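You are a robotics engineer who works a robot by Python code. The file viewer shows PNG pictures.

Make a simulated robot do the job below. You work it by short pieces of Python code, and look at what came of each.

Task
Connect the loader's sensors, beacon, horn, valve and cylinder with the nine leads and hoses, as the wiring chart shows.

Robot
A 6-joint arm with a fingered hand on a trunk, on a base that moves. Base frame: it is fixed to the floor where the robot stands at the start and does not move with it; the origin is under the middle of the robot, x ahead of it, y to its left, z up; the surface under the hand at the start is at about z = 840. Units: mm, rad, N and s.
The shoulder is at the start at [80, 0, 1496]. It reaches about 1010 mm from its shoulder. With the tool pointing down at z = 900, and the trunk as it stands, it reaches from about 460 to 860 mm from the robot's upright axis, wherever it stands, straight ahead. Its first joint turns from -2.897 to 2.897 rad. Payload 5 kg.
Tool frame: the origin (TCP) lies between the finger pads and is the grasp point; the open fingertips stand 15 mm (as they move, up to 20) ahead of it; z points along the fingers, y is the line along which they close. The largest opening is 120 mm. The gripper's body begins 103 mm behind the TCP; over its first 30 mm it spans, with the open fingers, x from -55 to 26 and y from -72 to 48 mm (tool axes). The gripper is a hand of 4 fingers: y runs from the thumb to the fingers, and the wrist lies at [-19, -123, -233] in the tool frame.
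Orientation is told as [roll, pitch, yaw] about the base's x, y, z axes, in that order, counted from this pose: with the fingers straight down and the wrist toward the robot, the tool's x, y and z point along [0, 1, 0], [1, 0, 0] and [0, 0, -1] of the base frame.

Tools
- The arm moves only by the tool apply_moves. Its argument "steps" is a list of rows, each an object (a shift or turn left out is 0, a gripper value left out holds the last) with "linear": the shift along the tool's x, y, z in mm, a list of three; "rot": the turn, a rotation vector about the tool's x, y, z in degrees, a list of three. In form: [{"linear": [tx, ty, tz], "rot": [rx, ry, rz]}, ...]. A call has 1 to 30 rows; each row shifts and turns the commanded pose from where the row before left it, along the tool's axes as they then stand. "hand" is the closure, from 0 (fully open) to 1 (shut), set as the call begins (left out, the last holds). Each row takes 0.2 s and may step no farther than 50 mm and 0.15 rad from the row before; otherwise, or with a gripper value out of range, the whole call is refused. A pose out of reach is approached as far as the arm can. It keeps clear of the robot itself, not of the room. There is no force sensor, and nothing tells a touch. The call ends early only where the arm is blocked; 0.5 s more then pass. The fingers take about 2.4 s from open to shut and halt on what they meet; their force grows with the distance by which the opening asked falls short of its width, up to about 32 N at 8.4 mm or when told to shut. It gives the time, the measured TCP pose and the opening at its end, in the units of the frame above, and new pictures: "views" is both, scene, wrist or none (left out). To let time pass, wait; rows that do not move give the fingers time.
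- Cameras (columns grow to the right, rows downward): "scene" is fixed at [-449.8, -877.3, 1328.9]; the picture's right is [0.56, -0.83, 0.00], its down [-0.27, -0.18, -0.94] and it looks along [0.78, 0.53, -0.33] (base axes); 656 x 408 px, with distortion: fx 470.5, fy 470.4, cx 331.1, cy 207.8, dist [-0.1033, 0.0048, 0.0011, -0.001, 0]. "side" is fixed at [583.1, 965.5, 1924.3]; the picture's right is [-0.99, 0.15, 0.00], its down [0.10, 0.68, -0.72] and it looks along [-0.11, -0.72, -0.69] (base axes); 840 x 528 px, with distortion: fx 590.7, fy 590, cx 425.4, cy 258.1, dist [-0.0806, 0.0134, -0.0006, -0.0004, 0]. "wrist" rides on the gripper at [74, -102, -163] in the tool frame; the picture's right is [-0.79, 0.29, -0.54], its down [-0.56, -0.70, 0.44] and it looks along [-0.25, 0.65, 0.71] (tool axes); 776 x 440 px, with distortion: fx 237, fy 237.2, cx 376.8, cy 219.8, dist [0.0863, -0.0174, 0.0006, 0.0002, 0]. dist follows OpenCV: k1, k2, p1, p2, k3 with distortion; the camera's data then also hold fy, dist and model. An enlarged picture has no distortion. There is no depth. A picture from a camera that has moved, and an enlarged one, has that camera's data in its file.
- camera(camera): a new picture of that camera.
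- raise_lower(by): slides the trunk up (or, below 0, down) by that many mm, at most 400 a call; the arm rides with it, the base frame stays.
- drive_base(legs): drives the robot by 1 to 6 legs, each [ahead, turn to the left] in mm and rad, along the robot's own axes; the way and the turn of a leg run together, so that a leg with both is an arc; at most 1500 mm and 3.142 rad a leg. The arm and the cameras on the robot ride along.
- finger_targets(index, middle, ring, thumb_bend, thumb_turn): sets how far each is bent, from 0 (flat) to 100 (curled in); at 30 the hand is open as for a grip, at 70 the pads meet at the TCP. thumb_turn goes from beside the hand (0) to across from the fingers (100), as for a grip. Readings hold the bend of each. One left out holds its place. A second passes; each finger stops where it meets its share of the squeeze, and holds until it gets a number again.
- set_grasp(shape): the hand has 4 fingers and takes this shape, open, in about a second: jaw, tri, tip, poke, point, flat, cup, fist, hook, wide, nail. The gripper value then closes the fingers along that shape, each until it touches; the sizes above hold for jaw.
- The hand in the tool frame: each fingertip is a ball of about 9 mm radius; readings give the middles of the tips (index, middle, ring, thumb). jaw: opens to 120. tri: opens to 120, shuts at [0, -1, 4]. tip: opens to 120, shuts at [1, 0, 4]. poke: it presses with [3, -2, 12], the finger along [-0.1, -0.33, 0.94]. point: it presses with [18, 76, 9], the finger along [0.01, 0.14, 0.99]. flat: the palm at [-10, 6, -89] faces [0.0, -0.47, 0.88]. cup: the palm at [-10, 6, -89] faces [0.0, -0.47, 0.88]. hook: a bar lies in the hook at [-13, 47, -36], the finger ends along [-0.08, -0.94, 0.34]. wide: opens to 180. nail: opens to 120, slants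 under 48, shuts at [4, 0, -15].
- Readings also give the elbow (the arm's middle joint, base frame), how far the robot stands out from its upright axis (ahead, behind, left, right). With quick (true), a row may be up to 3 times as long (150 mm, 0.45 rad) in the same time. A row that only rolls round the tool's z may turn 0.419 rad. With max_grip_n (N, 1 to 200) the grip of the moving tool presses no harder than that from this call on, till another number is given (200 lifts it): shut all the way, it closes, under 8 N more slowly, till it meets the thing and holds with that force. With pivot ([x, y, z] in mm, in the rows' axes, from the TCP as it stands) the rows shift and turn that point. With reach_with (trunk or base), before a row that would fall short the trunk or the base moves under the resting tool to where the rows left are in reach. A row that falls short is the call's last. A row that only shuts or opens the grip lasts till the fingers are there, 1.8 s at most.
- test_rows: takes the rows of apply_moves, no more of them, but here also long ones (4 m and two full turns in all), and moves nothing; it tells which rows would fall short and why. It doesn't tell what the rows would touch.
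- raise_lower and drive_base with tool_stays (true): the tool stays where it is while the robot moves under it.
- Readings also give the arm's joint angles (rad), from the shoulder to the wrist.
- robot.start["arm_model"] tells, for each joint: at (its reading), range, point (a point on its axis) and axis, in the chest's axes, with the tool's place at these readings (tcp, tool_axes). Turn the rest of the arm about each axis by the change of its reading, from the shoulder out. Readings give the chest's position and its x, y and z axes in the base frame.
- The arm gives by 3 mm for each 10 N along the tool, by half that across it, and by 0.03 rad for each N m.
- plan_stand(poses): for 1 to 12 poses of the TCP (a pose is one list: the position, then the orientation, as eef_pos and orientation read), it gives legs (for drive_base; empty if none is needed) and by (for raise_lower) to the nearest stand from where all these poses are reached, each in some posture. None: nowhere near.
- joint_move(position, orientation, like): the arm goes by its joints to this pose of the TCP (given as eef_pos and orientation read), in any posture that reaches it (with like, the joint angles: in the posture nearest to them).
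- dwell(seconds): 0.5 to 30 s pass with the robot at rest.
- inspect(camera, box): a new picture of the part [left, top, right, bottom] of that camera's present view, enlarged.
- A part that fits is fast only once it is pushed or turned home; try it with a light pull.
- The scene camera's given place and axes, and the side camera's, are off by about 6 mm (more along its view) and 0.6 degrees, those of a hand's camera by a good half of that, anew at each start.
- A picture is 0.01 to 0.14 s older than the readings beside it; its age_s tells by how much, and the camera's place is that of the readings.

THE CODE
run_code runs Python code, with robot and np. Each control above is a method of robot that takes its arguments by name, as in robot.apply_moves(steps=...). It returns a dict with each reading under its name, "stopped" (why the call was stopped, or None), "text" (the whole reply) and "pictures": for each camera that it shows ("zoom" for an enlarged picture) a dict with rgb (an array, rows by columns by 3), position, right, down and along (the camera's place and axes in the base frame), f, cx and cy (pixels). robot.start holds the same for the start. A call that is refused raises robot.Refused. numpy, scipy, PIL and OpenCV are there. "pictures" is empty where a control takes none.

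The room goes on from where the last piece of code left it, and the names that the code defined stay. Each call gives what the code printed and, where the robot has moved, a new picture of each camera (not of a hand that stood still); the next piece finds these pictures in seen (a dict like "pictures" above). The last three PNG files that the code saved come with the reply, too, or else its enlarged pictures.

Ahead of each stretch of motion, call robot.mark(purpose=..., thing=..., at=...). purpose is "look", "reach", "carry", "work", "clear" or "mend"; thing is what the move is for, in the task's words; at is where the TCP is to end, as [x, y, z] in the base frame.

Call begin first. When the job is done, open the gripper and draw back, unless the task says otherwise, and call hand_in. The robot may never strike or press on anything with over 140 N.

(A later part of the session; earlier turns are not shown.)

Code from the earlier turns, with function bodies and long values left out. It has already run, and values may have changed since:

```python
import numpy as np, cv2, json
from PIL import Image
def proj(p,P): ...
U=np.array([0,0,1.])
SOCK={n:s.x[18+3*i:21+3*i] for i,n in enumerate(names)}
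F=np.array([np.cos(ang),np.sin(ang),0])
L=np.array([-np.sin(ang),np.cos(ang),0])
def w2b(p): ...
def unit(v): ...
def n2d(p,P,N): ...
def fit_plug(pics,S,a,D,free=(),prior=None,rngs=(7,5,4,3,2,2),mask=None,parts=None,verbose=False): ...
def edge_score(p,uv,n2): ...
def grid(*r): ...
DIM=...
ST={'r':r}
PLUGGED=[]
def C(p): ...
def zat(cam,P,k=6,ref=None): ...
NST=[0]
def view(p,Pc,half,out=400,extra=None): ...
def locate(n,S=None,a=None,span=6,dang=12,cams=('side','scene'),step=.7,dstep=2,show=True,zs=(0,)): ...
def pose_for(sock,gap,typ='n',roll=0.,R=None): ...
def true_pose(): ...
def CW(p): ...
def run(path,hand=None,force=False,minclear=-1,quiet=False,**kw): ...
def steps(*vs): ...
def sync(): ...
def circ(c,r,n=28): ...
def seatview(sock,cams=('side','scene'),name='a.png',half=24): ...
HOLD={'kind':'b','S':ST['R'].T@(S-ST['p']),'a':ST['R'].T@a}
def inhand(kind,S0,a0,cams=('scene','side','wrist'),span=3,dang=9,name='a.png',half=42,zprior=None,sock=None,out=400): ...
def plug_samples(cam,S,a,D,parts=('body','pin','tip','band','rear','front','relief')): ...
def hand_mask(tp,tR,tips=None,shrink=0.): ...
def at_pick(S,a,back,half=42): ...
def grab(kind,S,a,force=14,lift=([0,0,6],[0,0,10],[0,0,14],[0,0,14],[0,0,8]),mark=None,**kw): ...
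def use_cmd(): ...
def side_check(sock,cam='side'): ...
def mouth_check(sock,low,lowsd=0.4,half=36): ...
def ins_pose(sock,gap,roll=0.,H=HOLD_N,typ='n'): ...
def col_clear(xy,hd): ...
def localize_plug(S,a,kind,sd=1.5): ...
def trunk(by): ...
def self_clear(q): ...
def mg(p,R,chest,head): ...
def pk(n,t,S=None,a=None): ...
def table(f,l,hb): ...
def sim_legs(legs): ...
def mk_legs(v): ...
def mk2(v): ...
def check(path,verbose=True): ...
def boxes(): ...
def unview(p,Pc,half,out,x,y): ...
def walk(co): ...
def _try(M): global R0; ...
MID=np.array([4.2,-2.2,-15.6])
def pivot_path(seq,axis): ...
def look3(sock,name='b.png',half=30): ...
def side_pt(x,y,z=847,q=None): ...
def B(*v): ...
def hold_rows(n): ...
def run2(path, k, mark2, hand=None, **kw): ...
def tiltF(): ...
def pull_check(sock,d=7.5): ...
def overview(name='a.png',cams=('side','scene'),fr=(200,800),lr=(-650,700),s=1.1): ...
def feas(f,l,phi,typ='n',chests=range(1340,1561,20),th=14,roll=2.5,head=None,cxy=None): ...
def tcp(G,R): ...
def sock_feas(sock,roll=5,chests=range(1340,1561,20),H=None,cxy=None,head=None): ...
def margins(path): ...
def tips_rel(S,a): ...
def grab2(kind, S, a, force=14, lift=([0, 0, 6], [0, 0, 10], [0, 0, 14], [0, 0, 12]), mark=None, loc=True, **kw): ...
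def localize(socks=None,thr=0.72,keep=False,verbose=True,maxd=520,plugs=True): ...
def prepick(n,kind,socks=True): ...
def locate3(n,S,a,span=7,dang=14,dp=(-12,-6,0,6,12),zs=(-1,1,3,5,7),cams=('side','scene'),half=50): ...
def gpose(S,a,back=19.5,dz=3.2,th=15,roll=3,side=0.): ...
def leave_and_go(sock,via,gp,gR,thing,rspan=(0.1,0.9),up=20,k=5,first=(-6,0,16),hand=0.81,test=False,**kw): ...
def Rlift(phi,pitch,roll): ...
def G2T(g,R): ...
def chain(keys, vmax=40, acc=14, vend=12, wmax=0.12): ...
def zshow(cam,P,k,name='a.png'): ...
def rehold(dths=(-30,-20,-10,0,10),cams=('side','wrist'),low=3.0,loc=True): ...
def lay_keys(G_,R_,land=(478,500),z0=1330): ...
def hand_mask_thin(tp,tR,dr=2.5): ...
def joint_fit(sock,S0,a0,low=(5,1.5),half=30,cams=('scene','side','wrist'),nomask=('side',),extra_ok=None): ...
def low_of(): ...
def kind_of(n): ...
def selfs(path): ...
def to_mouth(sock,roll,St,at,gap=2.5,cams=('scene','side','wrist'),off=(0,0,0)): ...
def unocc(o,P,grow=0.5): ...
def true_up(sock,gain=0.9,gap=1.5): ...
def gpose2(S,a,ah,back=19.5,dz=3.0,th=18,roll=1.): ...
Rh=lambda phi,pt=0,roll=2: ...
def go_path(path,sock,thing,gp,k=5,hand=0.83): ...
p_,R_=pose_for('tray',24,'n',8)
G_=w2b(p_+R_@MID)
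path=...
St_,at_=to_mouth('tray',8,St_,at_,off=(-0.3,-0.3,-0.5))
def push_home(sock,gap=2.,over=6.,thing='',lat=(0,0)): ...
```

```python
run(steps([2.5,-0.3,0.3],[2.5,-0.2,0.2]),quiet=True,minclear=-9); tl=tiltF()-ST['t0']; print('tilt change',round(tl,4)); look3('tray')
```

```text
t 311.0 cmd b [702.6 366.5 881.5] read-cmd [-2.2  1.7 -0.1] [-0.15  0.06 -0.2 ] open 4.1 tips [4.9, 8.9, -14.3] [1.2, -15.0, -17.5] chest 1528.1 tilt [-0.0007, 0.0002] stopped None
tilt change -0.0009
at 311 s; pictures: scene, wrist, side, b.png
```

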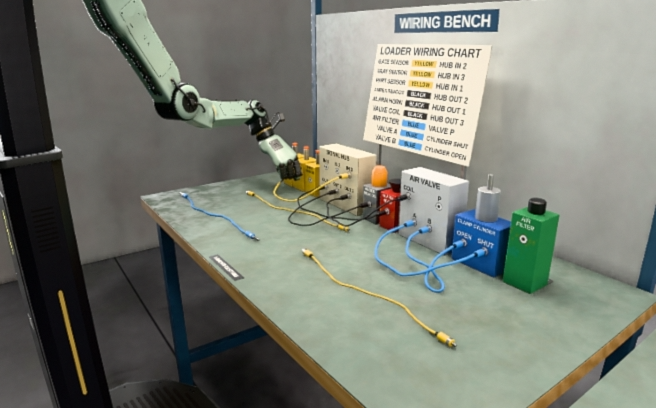

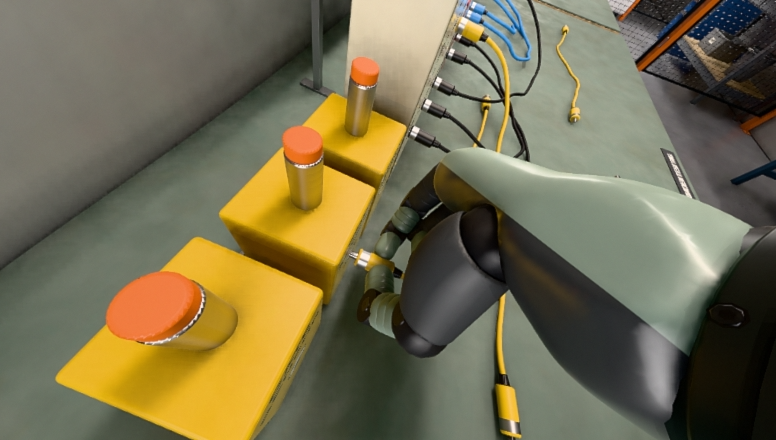

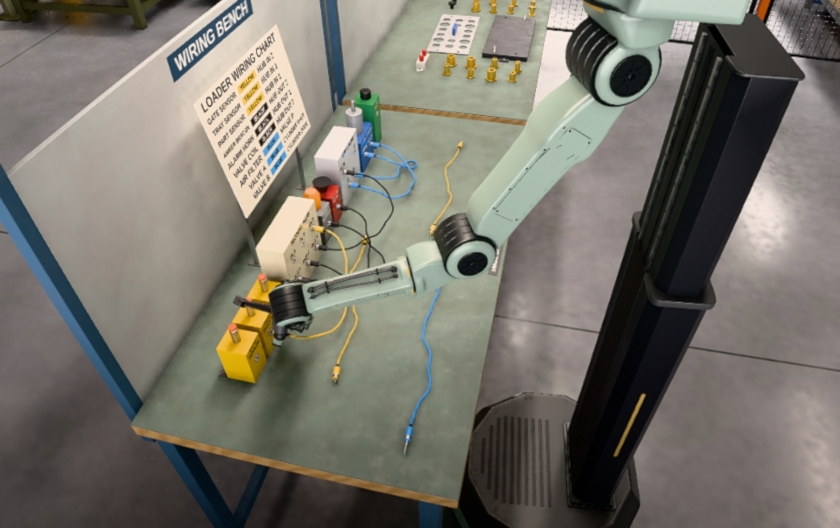

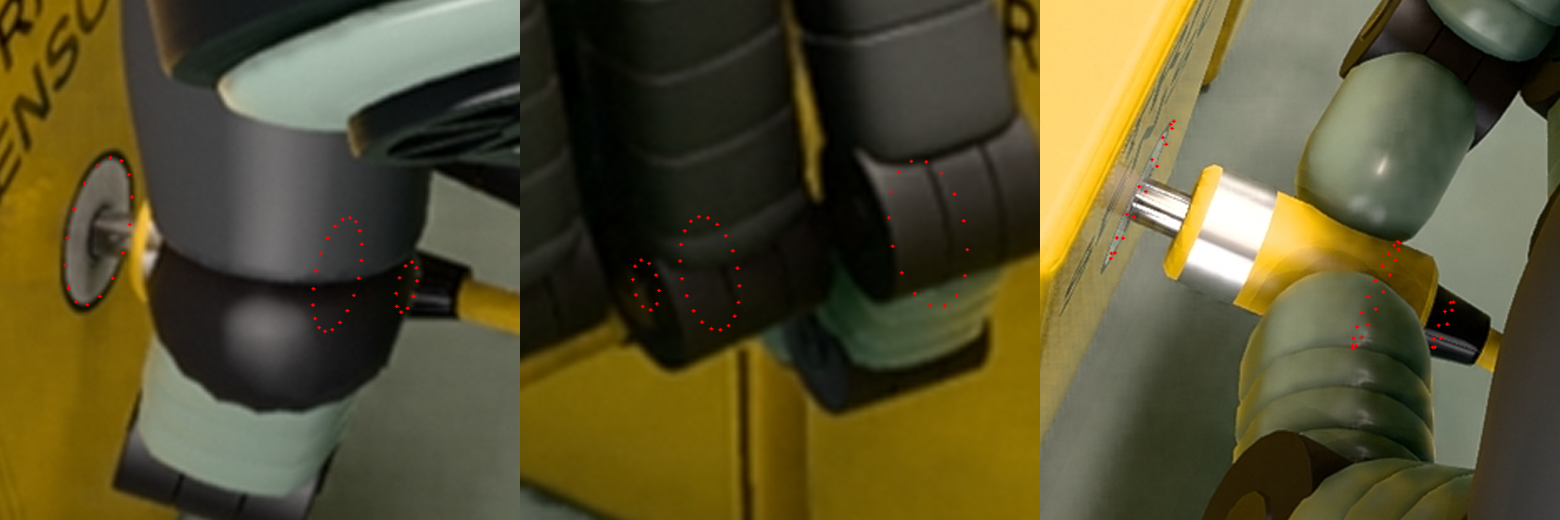

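```python
run(steps(*[[2.7,0,0]]*4),quiet=True,minclear=-10); tl=tiltF()-ST['t0']; print('tilt change',round(tl,4)); look3('tray')
```

```text
t 312.2 cmd b [713.4 366.5 881.5] read-cmd [-7.2  0.5  0. ] [-0.21  0.17 -0.19] open 4.6 tips [5.5, 11.8, -14.2] [-0.9, -14.2, -17.1] chest 1529.1 tilt [-0.0021, 0.0008] stopped None
tilt change -0.0024
at 312 s; pictures: scene, wrist, side, b.png
```

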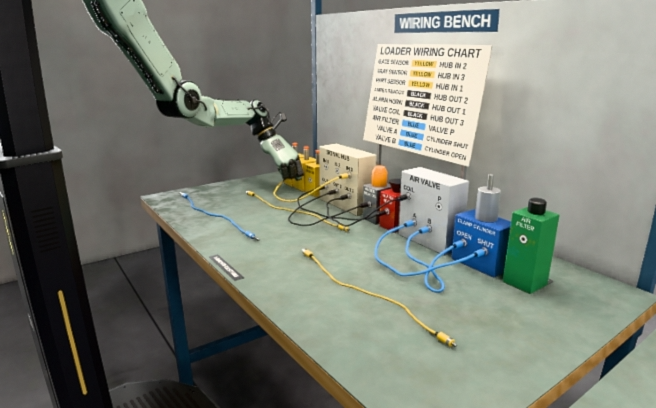

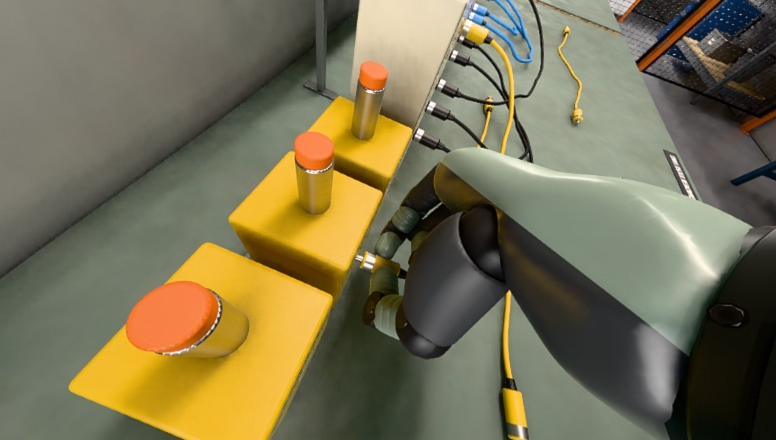

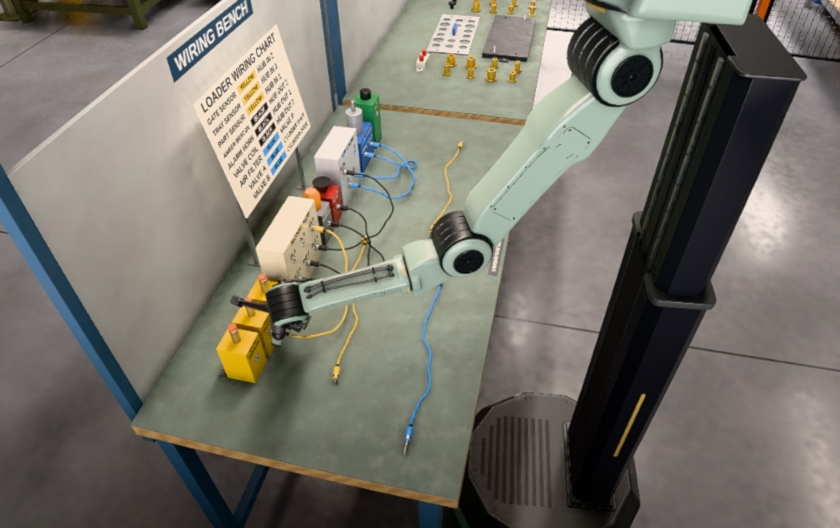

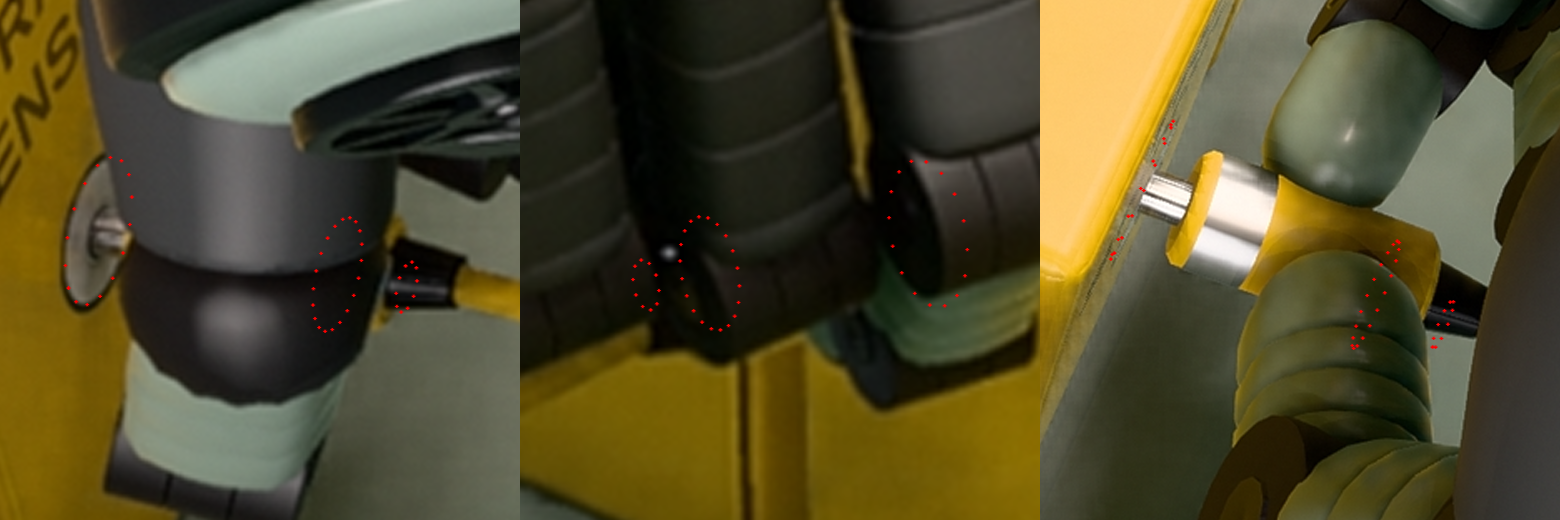

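```python
def sock_fit(sock,gap0,cams=('scene','side','wrist'),half=30,loc=True):
    D=DIM[HOLD['kind']]; P0=SOCK[sock]
    if loc:
        Z_,ob=localize(thr=0.62)
        if len(ob)<1: use_cmd(); ST['dev'][NST[0]]*=0
    tp,tR=true_pose(); mk=hand_mask(tp,tR); print('true-cmd',w2b(tp-ST['p']).round(2),'pinch-socket',w2b(tp+tR@np.array(ST['r']['fingertips'])[[0,3]].mean(0)-P0).round(1))
    pics=[(CW if c=='wrist' else (lambda x:x))(C(zat(c,P0-F*15,k=6 if c!='wrist' else 4.5))) for c in cams]
    m2=lambda q,P: mk(q,P)&(P@F<P0@F-0.5)&unocc(q['position'],P)
    q=pics[-1]; res_=[]
    for dl in (-8,-4,0,4,8):
        for du in (-8,-4,0,4,8):
            a=unit(F+L*np.radians(dl)+U*np.radians(du)); S=P0-a*gap0
            P,N,tg=plug_samples(q,S,a,D); m=m2(q,P); uv,n2=n2d(q,P[m],N[m]); g=np.arange(-2,2.1,0.4); o=grid(g,g,np.array([0.])); dd=proj(q,S+o)-proj(q,S)
            sc=edge_score(q,uv[None]+dd[:,None],n2[None]); res_.append((round(float(sc.max()),2),dl,du,S+o[sc.argmax()],a))
    res_.sort(key=lambda x:-x[0]); print([r[:3] for r in res_[:5]])
    def pr(s,b):
        e=s+b*((P0-s)@F)/(b@F)-P0; return e/0.7
    S2,a2,d,info=fit_plug([q],res_[0][3],res_[0][4],D,rngs=(3,2,1.5,1.2),mask=m2,prior=pr)
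    print('shoulder',w2b(S2-P0).round(2),'axis L %.1f U %.1f'%tuple(np.degrees(w2b(a2)[1:])),'rms',info['rms'].round(2),info['n'],'sd',np.degrees(info['sd'][3:5]).round(2))
    ims=[]
    for q in pics:
        P,N,tg=plug_samples(q,S2,a2,D); ims.append(view(q,P0-F*20,half,500,P[::2] if q['cam']!='wrist' else P[m2(q,P)]))
    Image.fromarray(np.hstack(ims)).save('a.png'); ST['plugw']=(S2,a2); return S2,a2
sock_fit('tray',5.3);
```

```text
loc dev b [ 0.83 -0.42  0.6 ] [-0.02 -0.01  0.02] {} plugs {'out1': (0.56, 0.1)} missed []
true-cmd [-7.84 -0.08  0.43] pinch-socket [-20.5  -3.    2.5]
[(3.82, 4, 0), (3.67, 4, 4), (3.65, 8, 4), (3.54, 8, 8), (3.33, 4, -4)]
shoulder [-3.82 -0.01  0.32] axis L 6.0 U 3.9 rms 0.61 [34] sd [0.36 0.64]
at 312 s; pictures: a.png
```

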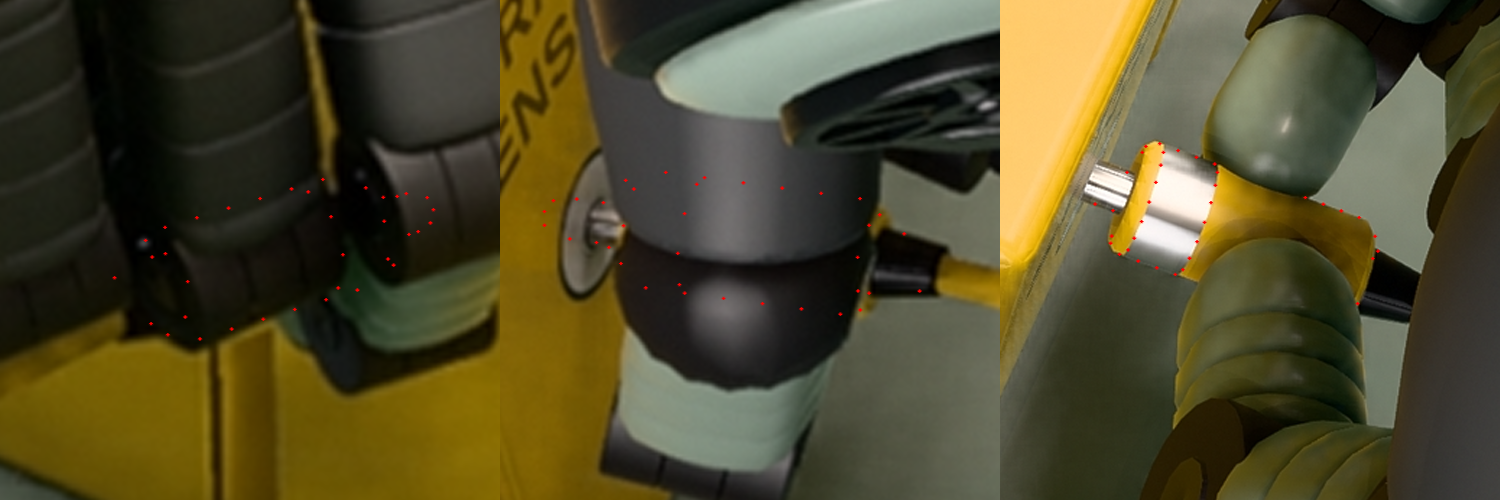

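```python
run(steps([-3,1.2,0.8],[-2,1.4,0.9],[0,0.6,0.3],[2.5,0.2,0],[2.5,0,0]),quiet=True,minclear=-10); tl=tiltF()-ST['t0']; print('tilt change',round(tl,4))
sock_fit('tray',2.0);
```

```text
t 313.5 cmd b [713.4 369.9 883.5] read-cmd [-3.7 -1.9 -0.5] [-0.26  0.   -0.27] open 4.8 tips [5.5, 11.8, -14.2] [-0.3, -13.5, -16.9] chest 1528.8 tilt [-0.0012, -0.0001] stopped None
tilt change -0.0013
loc dev b [-0.55 -0.96  1.35] [-0.04  0.01 -0.01] {} plugs {'out1': (0.59, 0.14)} missed []
true-cmd [-4.37 -0.65 -0.13] pinch-socket [-16.7  -0.5   3.9]
[(3.36, 0, -4), (3.35, -4, -4), (3.34, -4, -8), (3.11, 0, 0), (3.06, 4, -4)]
shoulder [0.1  0.68 0.39] axis L -0.9 U -1.9 rms 0.49 [31] sd [0.33 0.69]
at 314 s; pictures: scene, wrist, side, a.png
```

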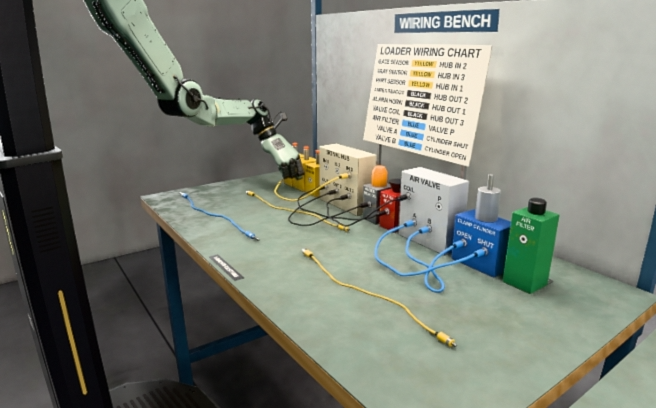

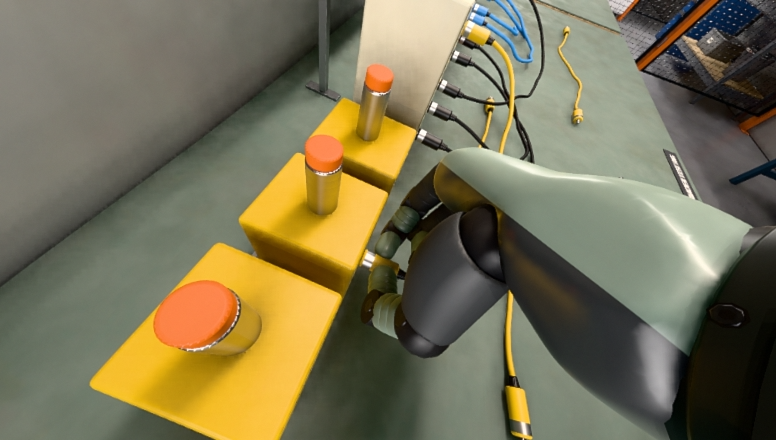

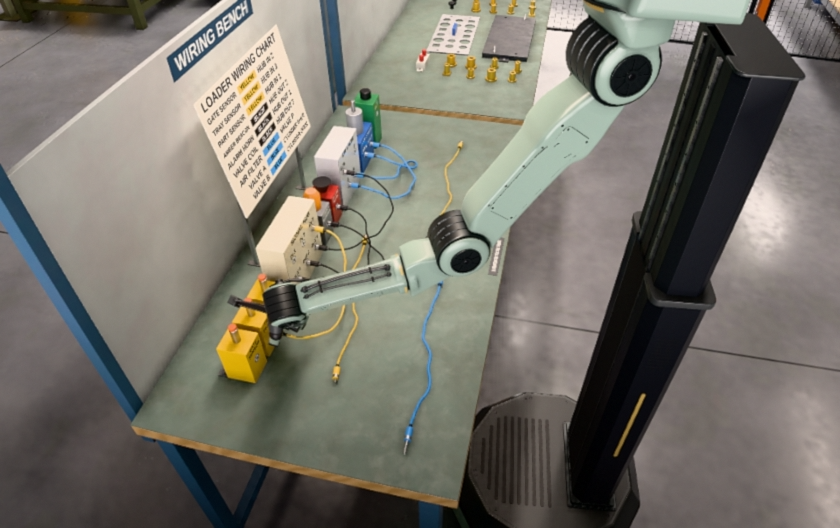

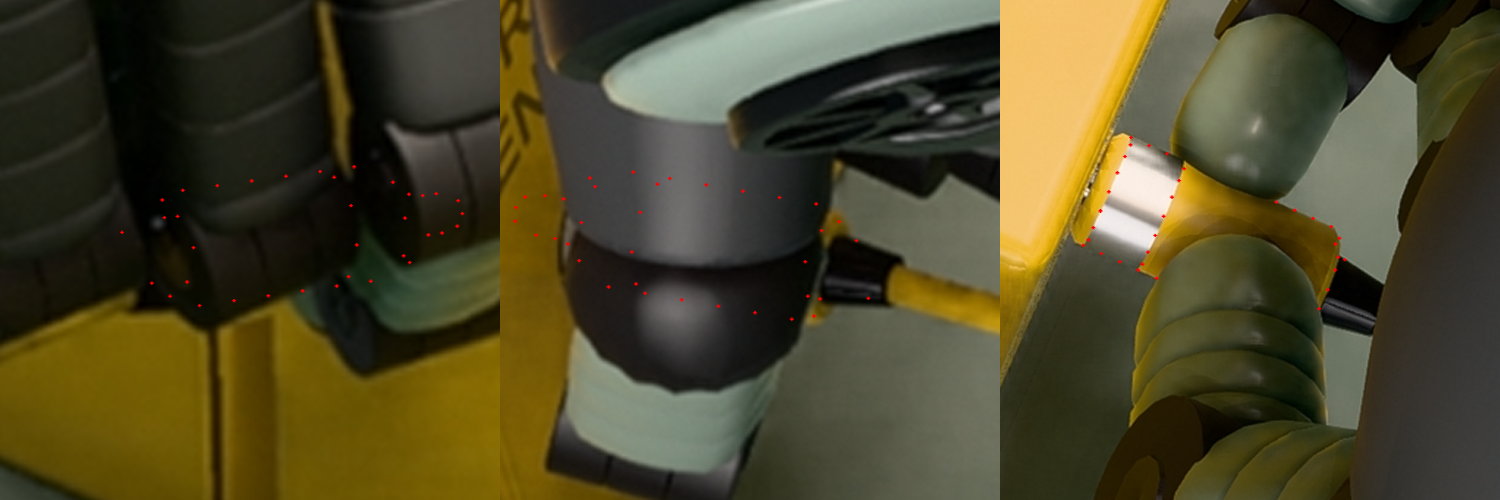

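```python
def pull_check(sock,d=7.5,lat=-1.5):
    run(steps([-d*0.4,lat*0.4,0],[-d*0.35,lat*0.4,0],[-d*0.25,lat*0.2,0]),quiet=True,minclear=-10)
    print('tilt change',round(tiltF()-ST['t0'],4)); look3(sock)
pull_check('tray',9.5)
overview(name='a.png',lr=(-500,600),s=1.0)
```

```text
t 314.4 cmd b [703.9 368.4 883.5] read-cmd [2.8 0.9 0. ] [-0.15  0.06 -0.32] open 3.7 tips [7.0, 11.3, -12.9] [1.3, -14.2, -17.2] chest 1528.8 tilt [0.0006, -0.0004] stopped None
tilt change 0.0005
at 314 s; pictures: scene, wrist, side, b.png, a.png
```

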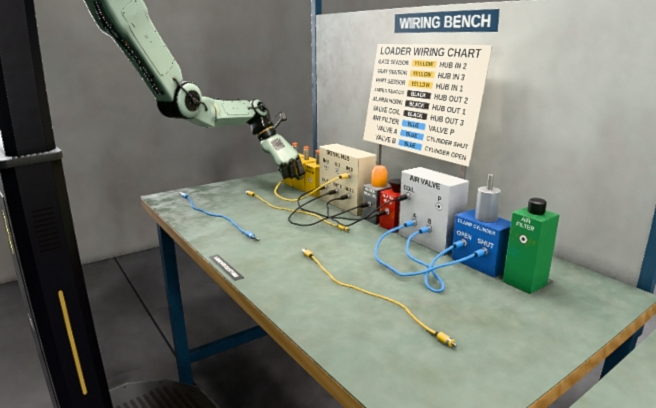

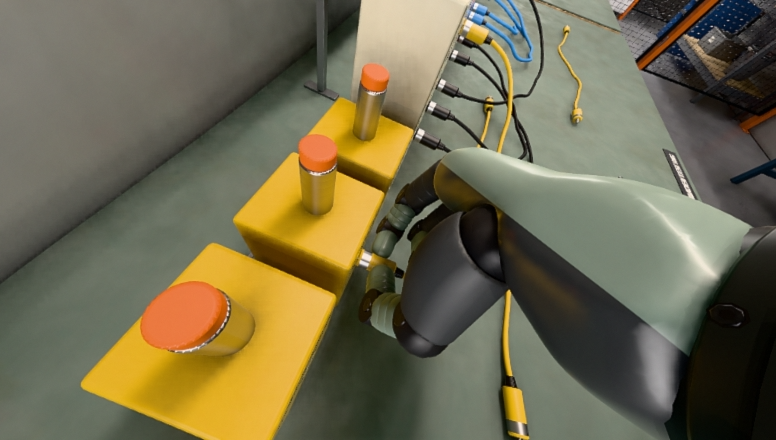

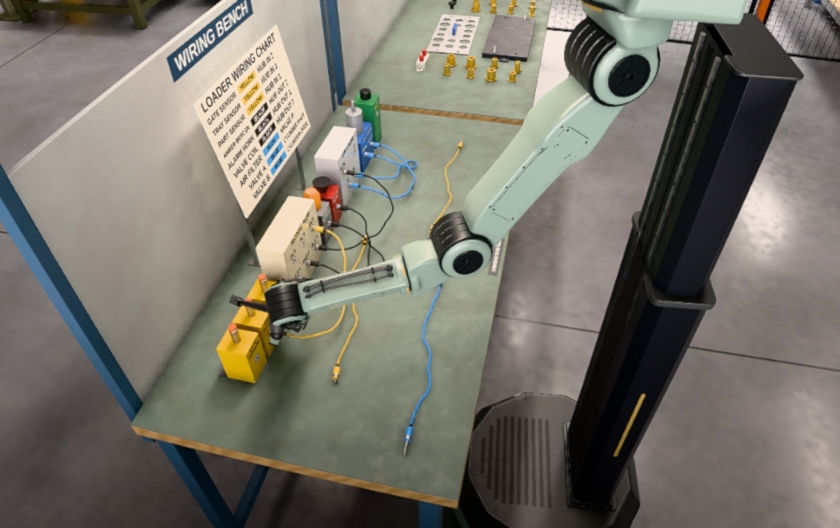

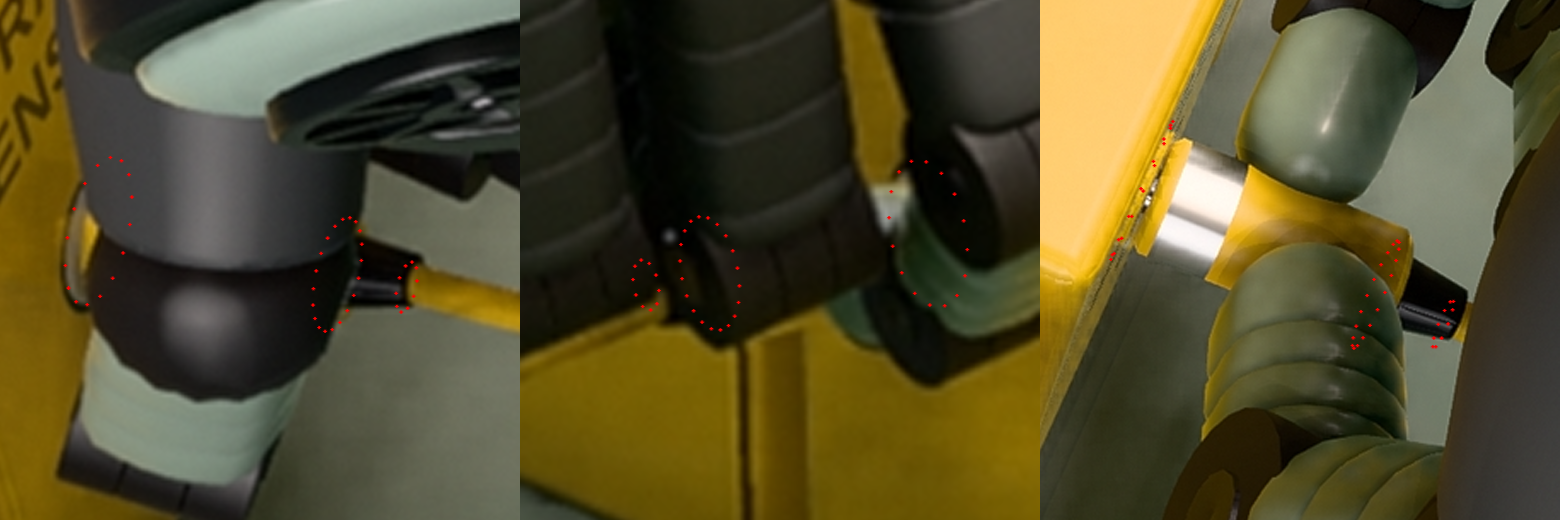

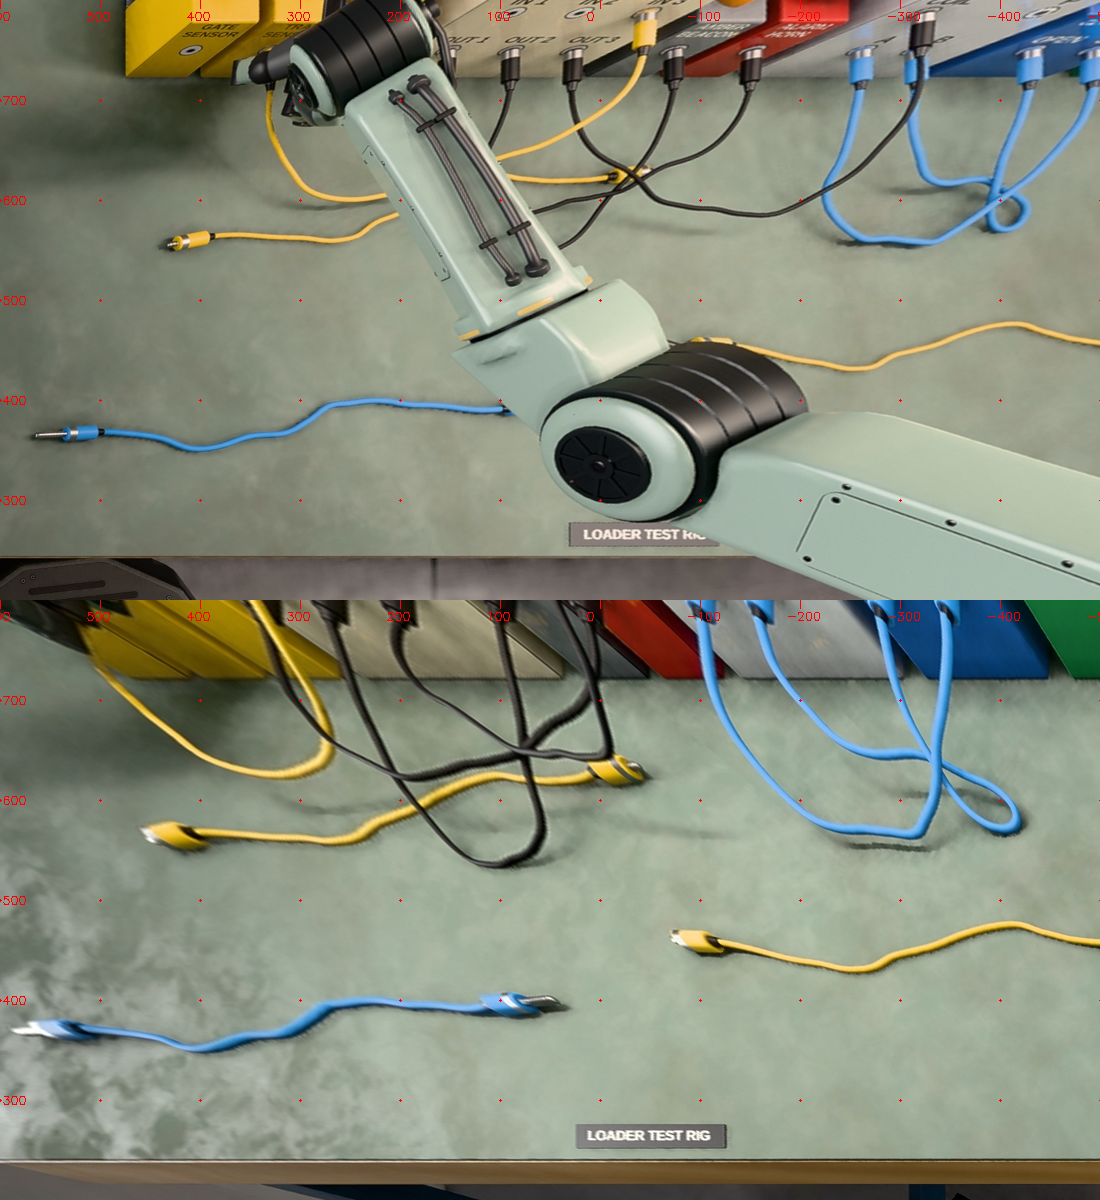

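```python
sock_fit('tray',0.7,half=22);
q=C(zat('side',SOCK['tray']-F*20)); P=SOCK['tray']
ims=[view(q,P-F*20,24,480,np.vstack([circ(P-F*29.5,6.6,20),circ(P-F*38,2.9,10),circ(P,8.6,16)]))]
for s in ('in3','out3'):
    P=SOCK[s]; q=C(zat('side',P-F*20)); ims.append(view(q,P-F*20,24,480,np.vstack([circ(P-F*29.5,6.6,20),circ(P-F*38,2.9,10),circ(P,8.6,16)])))
Image.fromarray(np.hstack(ims)).save('b.png')
```

```text
loc dev b [ 1.22 -0.52  0.74] [-0.02 -0.02  0.02] {} plugs {'out1': (0.69, 0.13)} missed []
true-cmd [ 2.71 -0.03  0.06] pinch-socket [-17.5  -0.8   4.2]
[(3.72, 0, -4), (3.43, 4, 0), (3.41, 4, 4), (3.35, 0, 0), (3.25, 4, 8)]
shoulder [0.04 0.63 0.46] axis L 1.2 U -2.3 rms 0.56 [32] sd [0.34 0.73]
at 314 s; pictures: a.png, b.png
```

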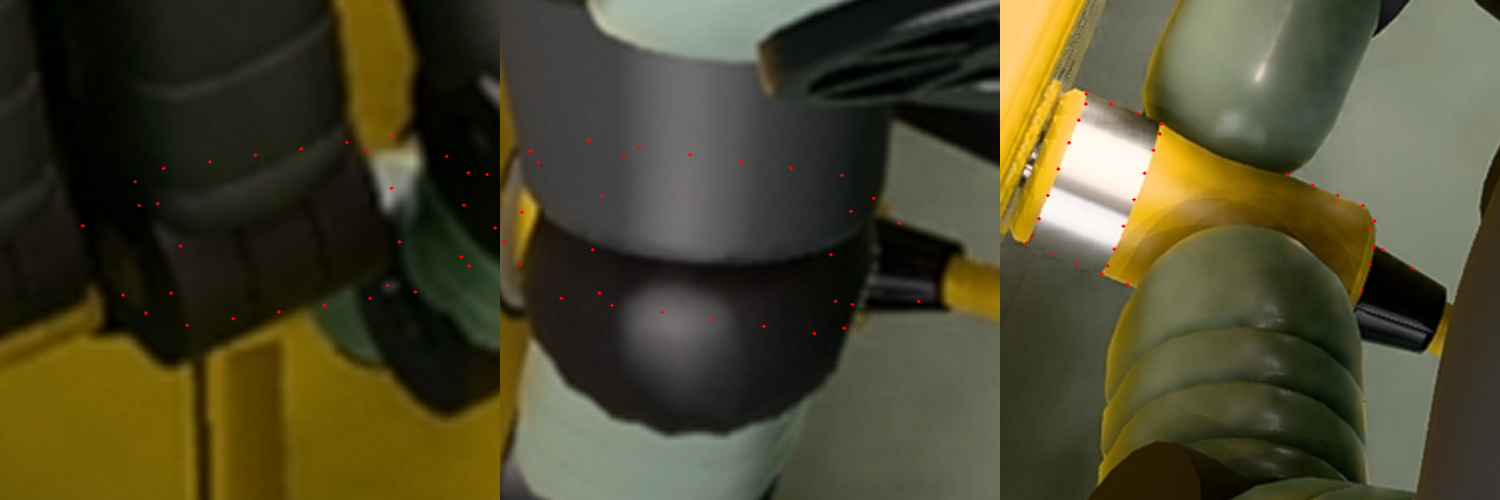

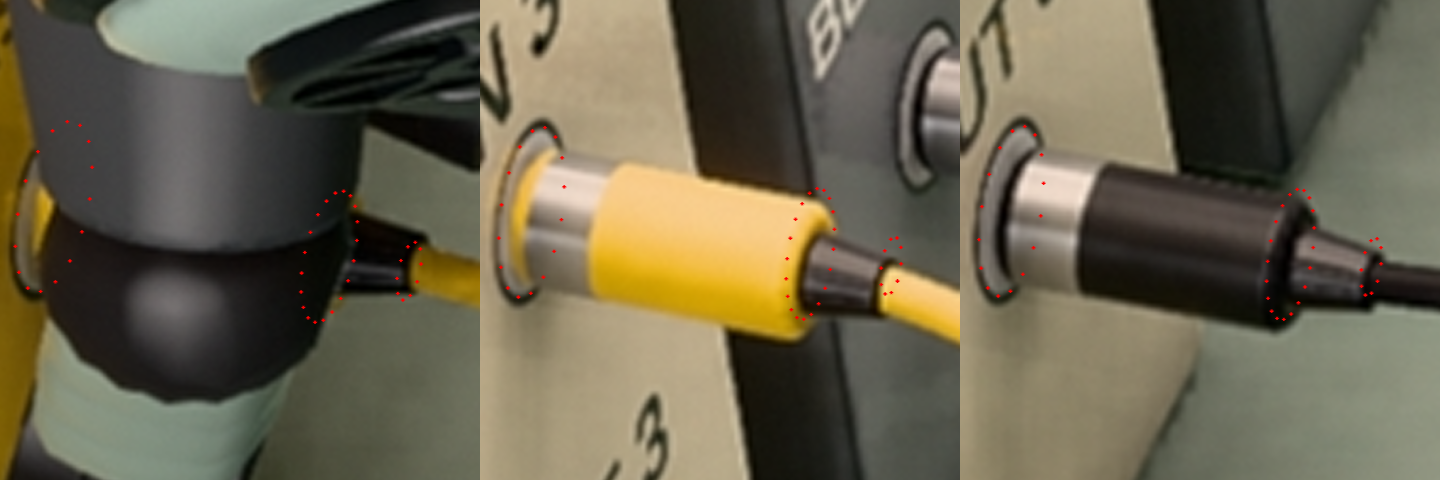

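```python
run(steps([2.5,0.6,-0.8],[2.5,0.6,-0.6],[2.5,0.4,0],[2.5,0.3,0]),quiet=True,minclear=-11); tl=tiltF()-ST['t0']; print('tilt change',round(tl,4))
sock_fit('tray',0.3,half=22);
seatview('tray',name='b.png')
```

```text
t 315.5 cmd b [713.9 370.3 882.1] read-cmd [-5.4 -2.   1.9] [-0.21  0.23 -0.35] open 4.1 tips [6.9, 11.0, -13.3] [0.2, -13.9, -17.1] chest 1528.4 tilt [-0.002, 0.0] stopped None
tilt change -0.0021
loc dev b [ 0.37 -0.55  0.77] [-0.02 -0.    0.01] {} plugs {'out1': (0.8, 0.08)} missed []
true-cmd [-5.8  -2.05  0.71] pinch-socket [-16.6  -0.8   3.4]
[(3.83, 0, 0), (3.76, 4, 4), (3.71, 0, -4), (3.45, 4, 8), (3.36, 0, 4)]
shoulder [0.13 0.23 0.37] axis L 2.5 U 2.4 rms 0.41 [27] sd [0.54 1.09]
at 315 s; pictures: scene, wrist, side, a.png, b.png
```

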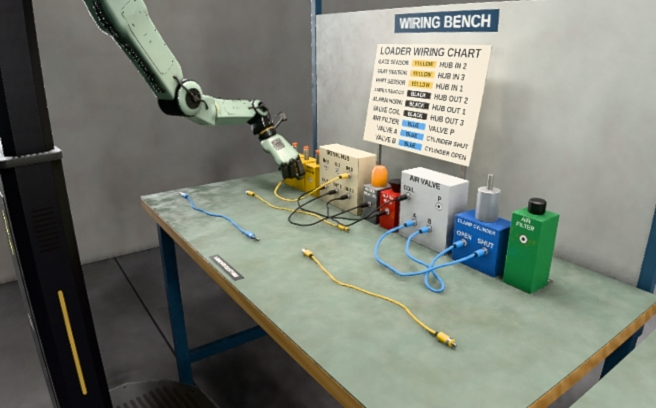

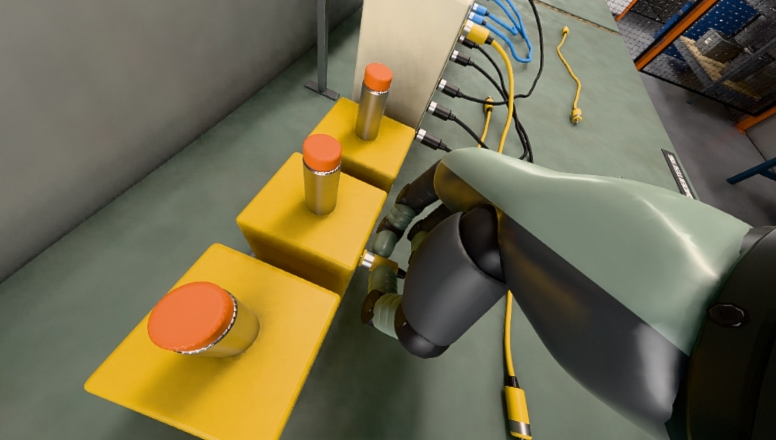

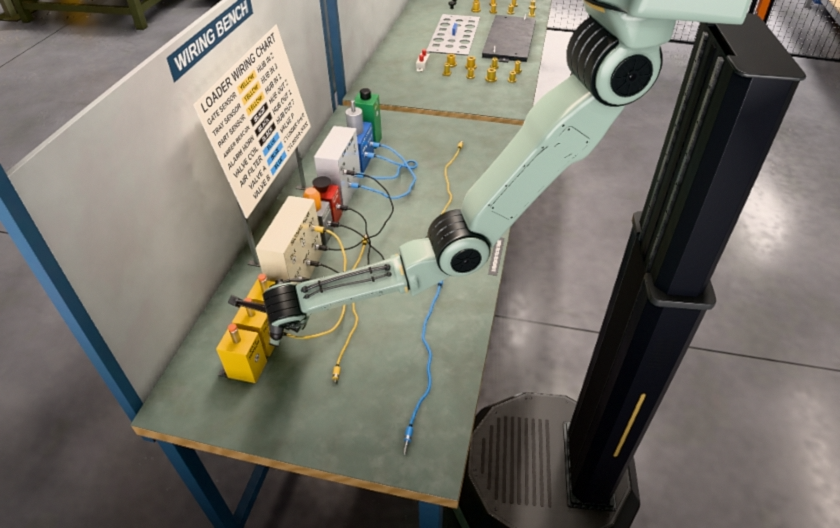

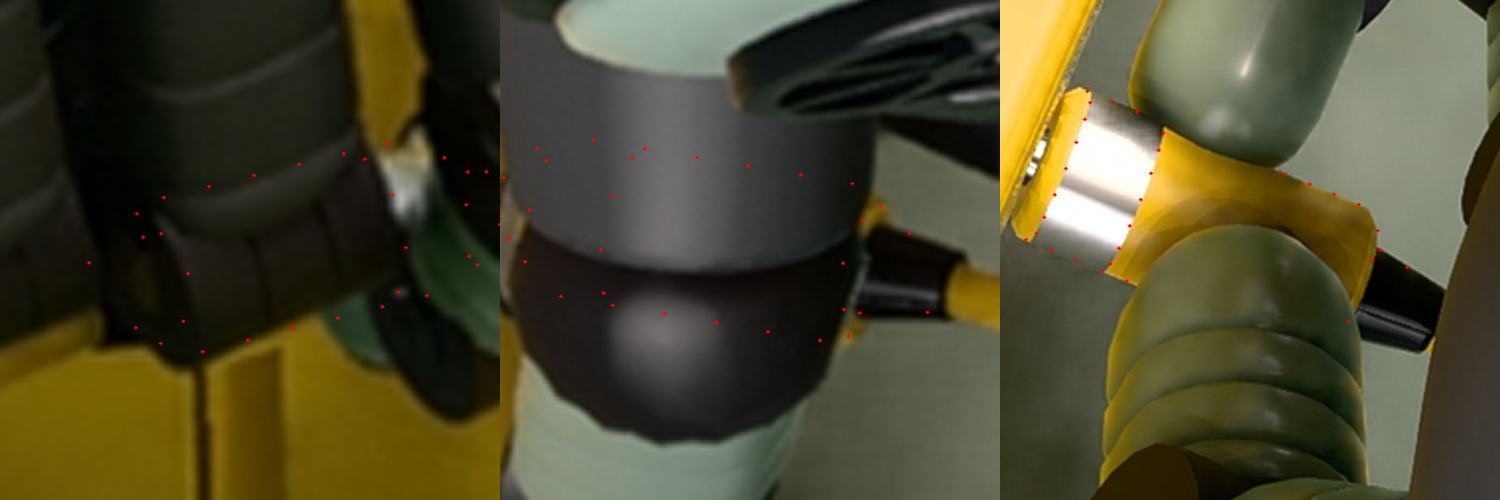

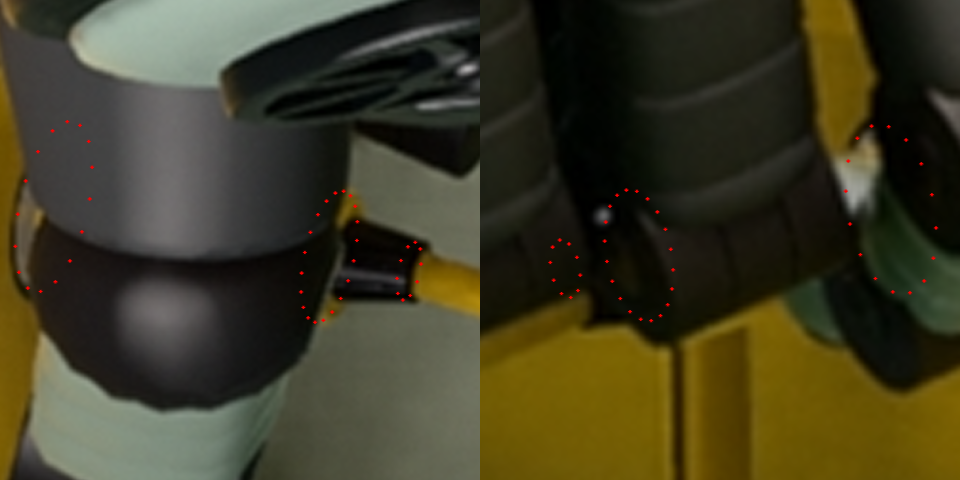

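```python
run(steps([-3,0,0.4],[-3,-0.3,0.3],[-1.5,-0.3,0]),quiet=True,minclear=-11); print('tilt change',round(tiltF()-ST['t0'],4))
seatview('tray',name='b.png')
PLUGGED.append('tray')
S_,a_=locate('Y2L',span=6,dang=10)
gp,gR=gpose(S_,a_,19.8,2.8,20,2.5); Gp=w2b(gp+gR@MID); G0=w2b(ST['p']+ST['R']@MID); print(G0,Gp)
path=hold_rows(2)+chain([((G0[0]-8,G0[1],G0[2]+17),ST['R']),((660,385,945),Rh(15,0,-4)),((600,402,935),Rh(65,2,0)),((Gp[0]+3,Gp[1],Gp[2]+48),gR),((Gp[0],Gp[1],Gp[2]+20),gR)],vmax=45,acc=16,vend=10,wmax=0.13)
print(check(path),selfs(path))
```

```text
t 316.3 cmd b [706.4 369.7 882.8] read-cmd [ 2.1 -1.9  0.3] [-0.09  0.18 -0.42] open 3.5 tips [7.1, 11.3, -12.9] [1.3, -14.0, -16.5] chest 1528.8 tilt [0.0001, -0.0004] stopped None
tilt change 0.0001
Y2L score 8.3 S [555.4 426.5 847.1] dir 101.1 pitch 0.3 rms 0.59 [67, 70]
[705.29656668 369.59226556 899.01795768] [558.59208454 407.17616838 849.92779579]
20 rows; ik True margin 0.43 maxdq 0.22 self 87 clear [(-1.8, 'plug_tray', 'mDIP'), (6.0, 'sens', 'iDIP'), (20.3, 'table', 'ttip'), (28.0, 'stalk', 'iDIP')] qend [-0.11 -0.05  1.56  0.36 -0.82 -0.02]
(np.True_, [(-1.8, 'plug_tray', 'mDIP'), (6.0, 'sens', 'iDIP'), (20.3, 'table', 'ttip'), (28.0, 'stalk', 'iDIP')]) [187, 187, 184, 174, 164, 153, 142, 132, 122, 114, 107, 100, 94, 90, 88, 87, 87, 87, 87, 88]
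at 316 s; pictures: scene, wrist, side, b.png, loc.png
```

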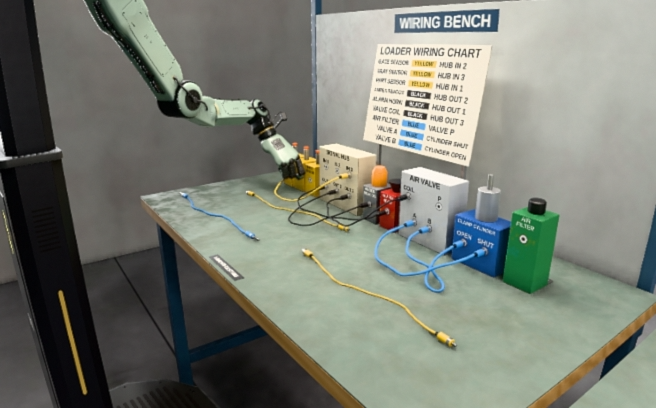

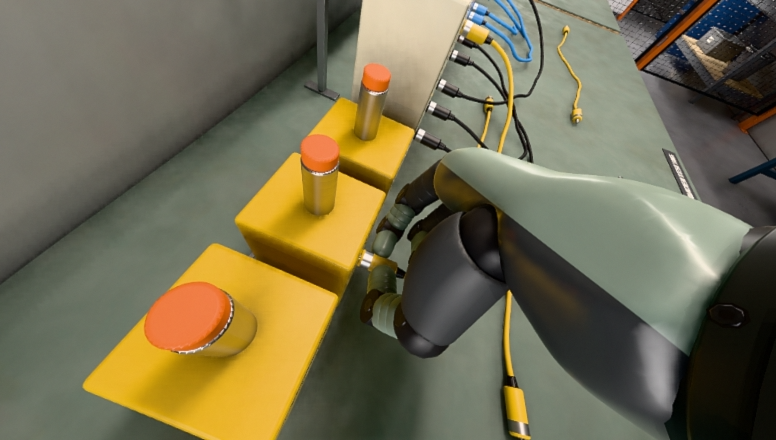

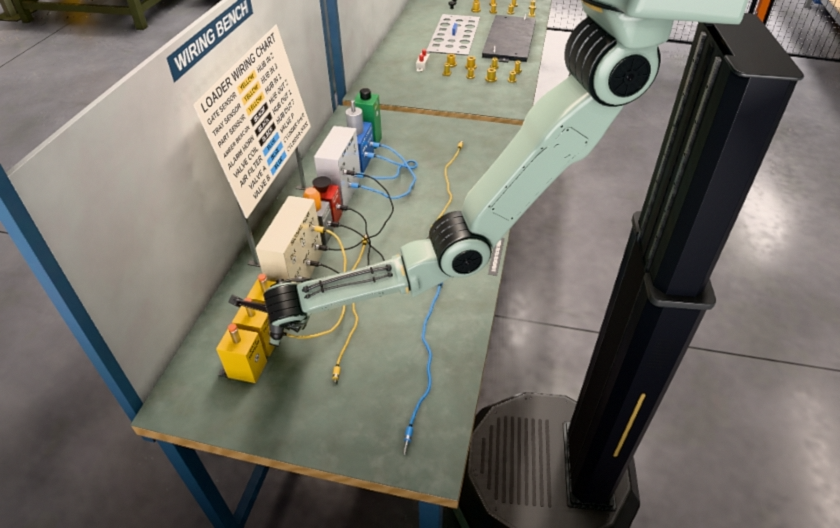

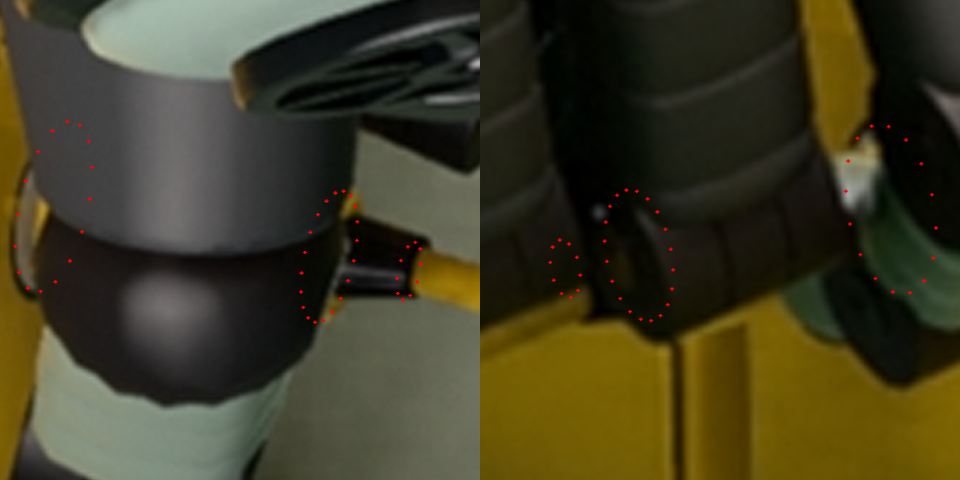

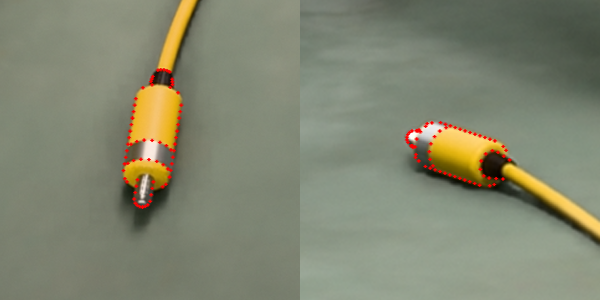

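```python
run(steps([1.0,0.9,0.9],[0.5,0.7,0.7]),quiet=True,minclear=-11)
G0=w2b(ST['p']+ST['R']@MID)
path=hold_rows(2)+chain([((G0[0]-8,G0[1],G0[2]+17),ST['R']),((660,385,945),Rh(15,0,-4)),((600,402,935),Rh(65,2,0)),((Gp[0]+3,Gp[1],Gp[2]+48),gR),((Gp[0],Gp[1],Gp[2]+20),gR)],vmax=45,acc=16,vend=10,wmax=0.13)
go_path(path,'TRAY SENSOR','left plug of the yellow lead for HUB IN 2',gp,hand=0.81)
prepick('Y2L','y')
seatview('tray',name='b.png')
```

```text
t 316.9 cmd b [707.9 371.3 884.4] read-cmd [ 0.6 -3.1 -1.2] [-0.1   0.29 -0.63] open 3.5 tips [7.1, 11.3, -12.9] [1.3, -14.0, -16.5] chest 1529.2 tilt [-0.0002, -0.0008] stopped None
t 319.3 cmd b [670.4 380.7 925.7] read-cmd [1.1 0.5 0.7] [-0.17 -0.08 -0.04] open 24.2 tips [4.3, 20.3, -14.9] [1.6, -22.2, -16.9] chest 1528.9 tilt [0.0006, 0.0] stopped None
t 322.6 cmd b [561.2 409.1 853.9] read-cmd [0.8 2.3 1. ] [ 0.35 -0.01  0.1 ] open 25.7 tips [3.6, 21.3, -14.9] [1.6, -22.2, -16.9] chest 1529.1 tilt [0.0001, 0.0] stopped None
loc dev b [-0.04  0.85  0.18] [ 0.01 -0.    0.02] {'gate': (0.91, 0.0)} plugs {} missed []
plug seen off by [-0.38 -0.31 -0.06] rms 0.8 [49]
true-cmd [0.95 1.78 1.  ]
tips rel plug (back,left,up): [[18.4, -24.2, 24.0], [21.1, 19.3, 23.3]]
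at 323 s; pictures: scene, wrist, side, a.png, b.png
```

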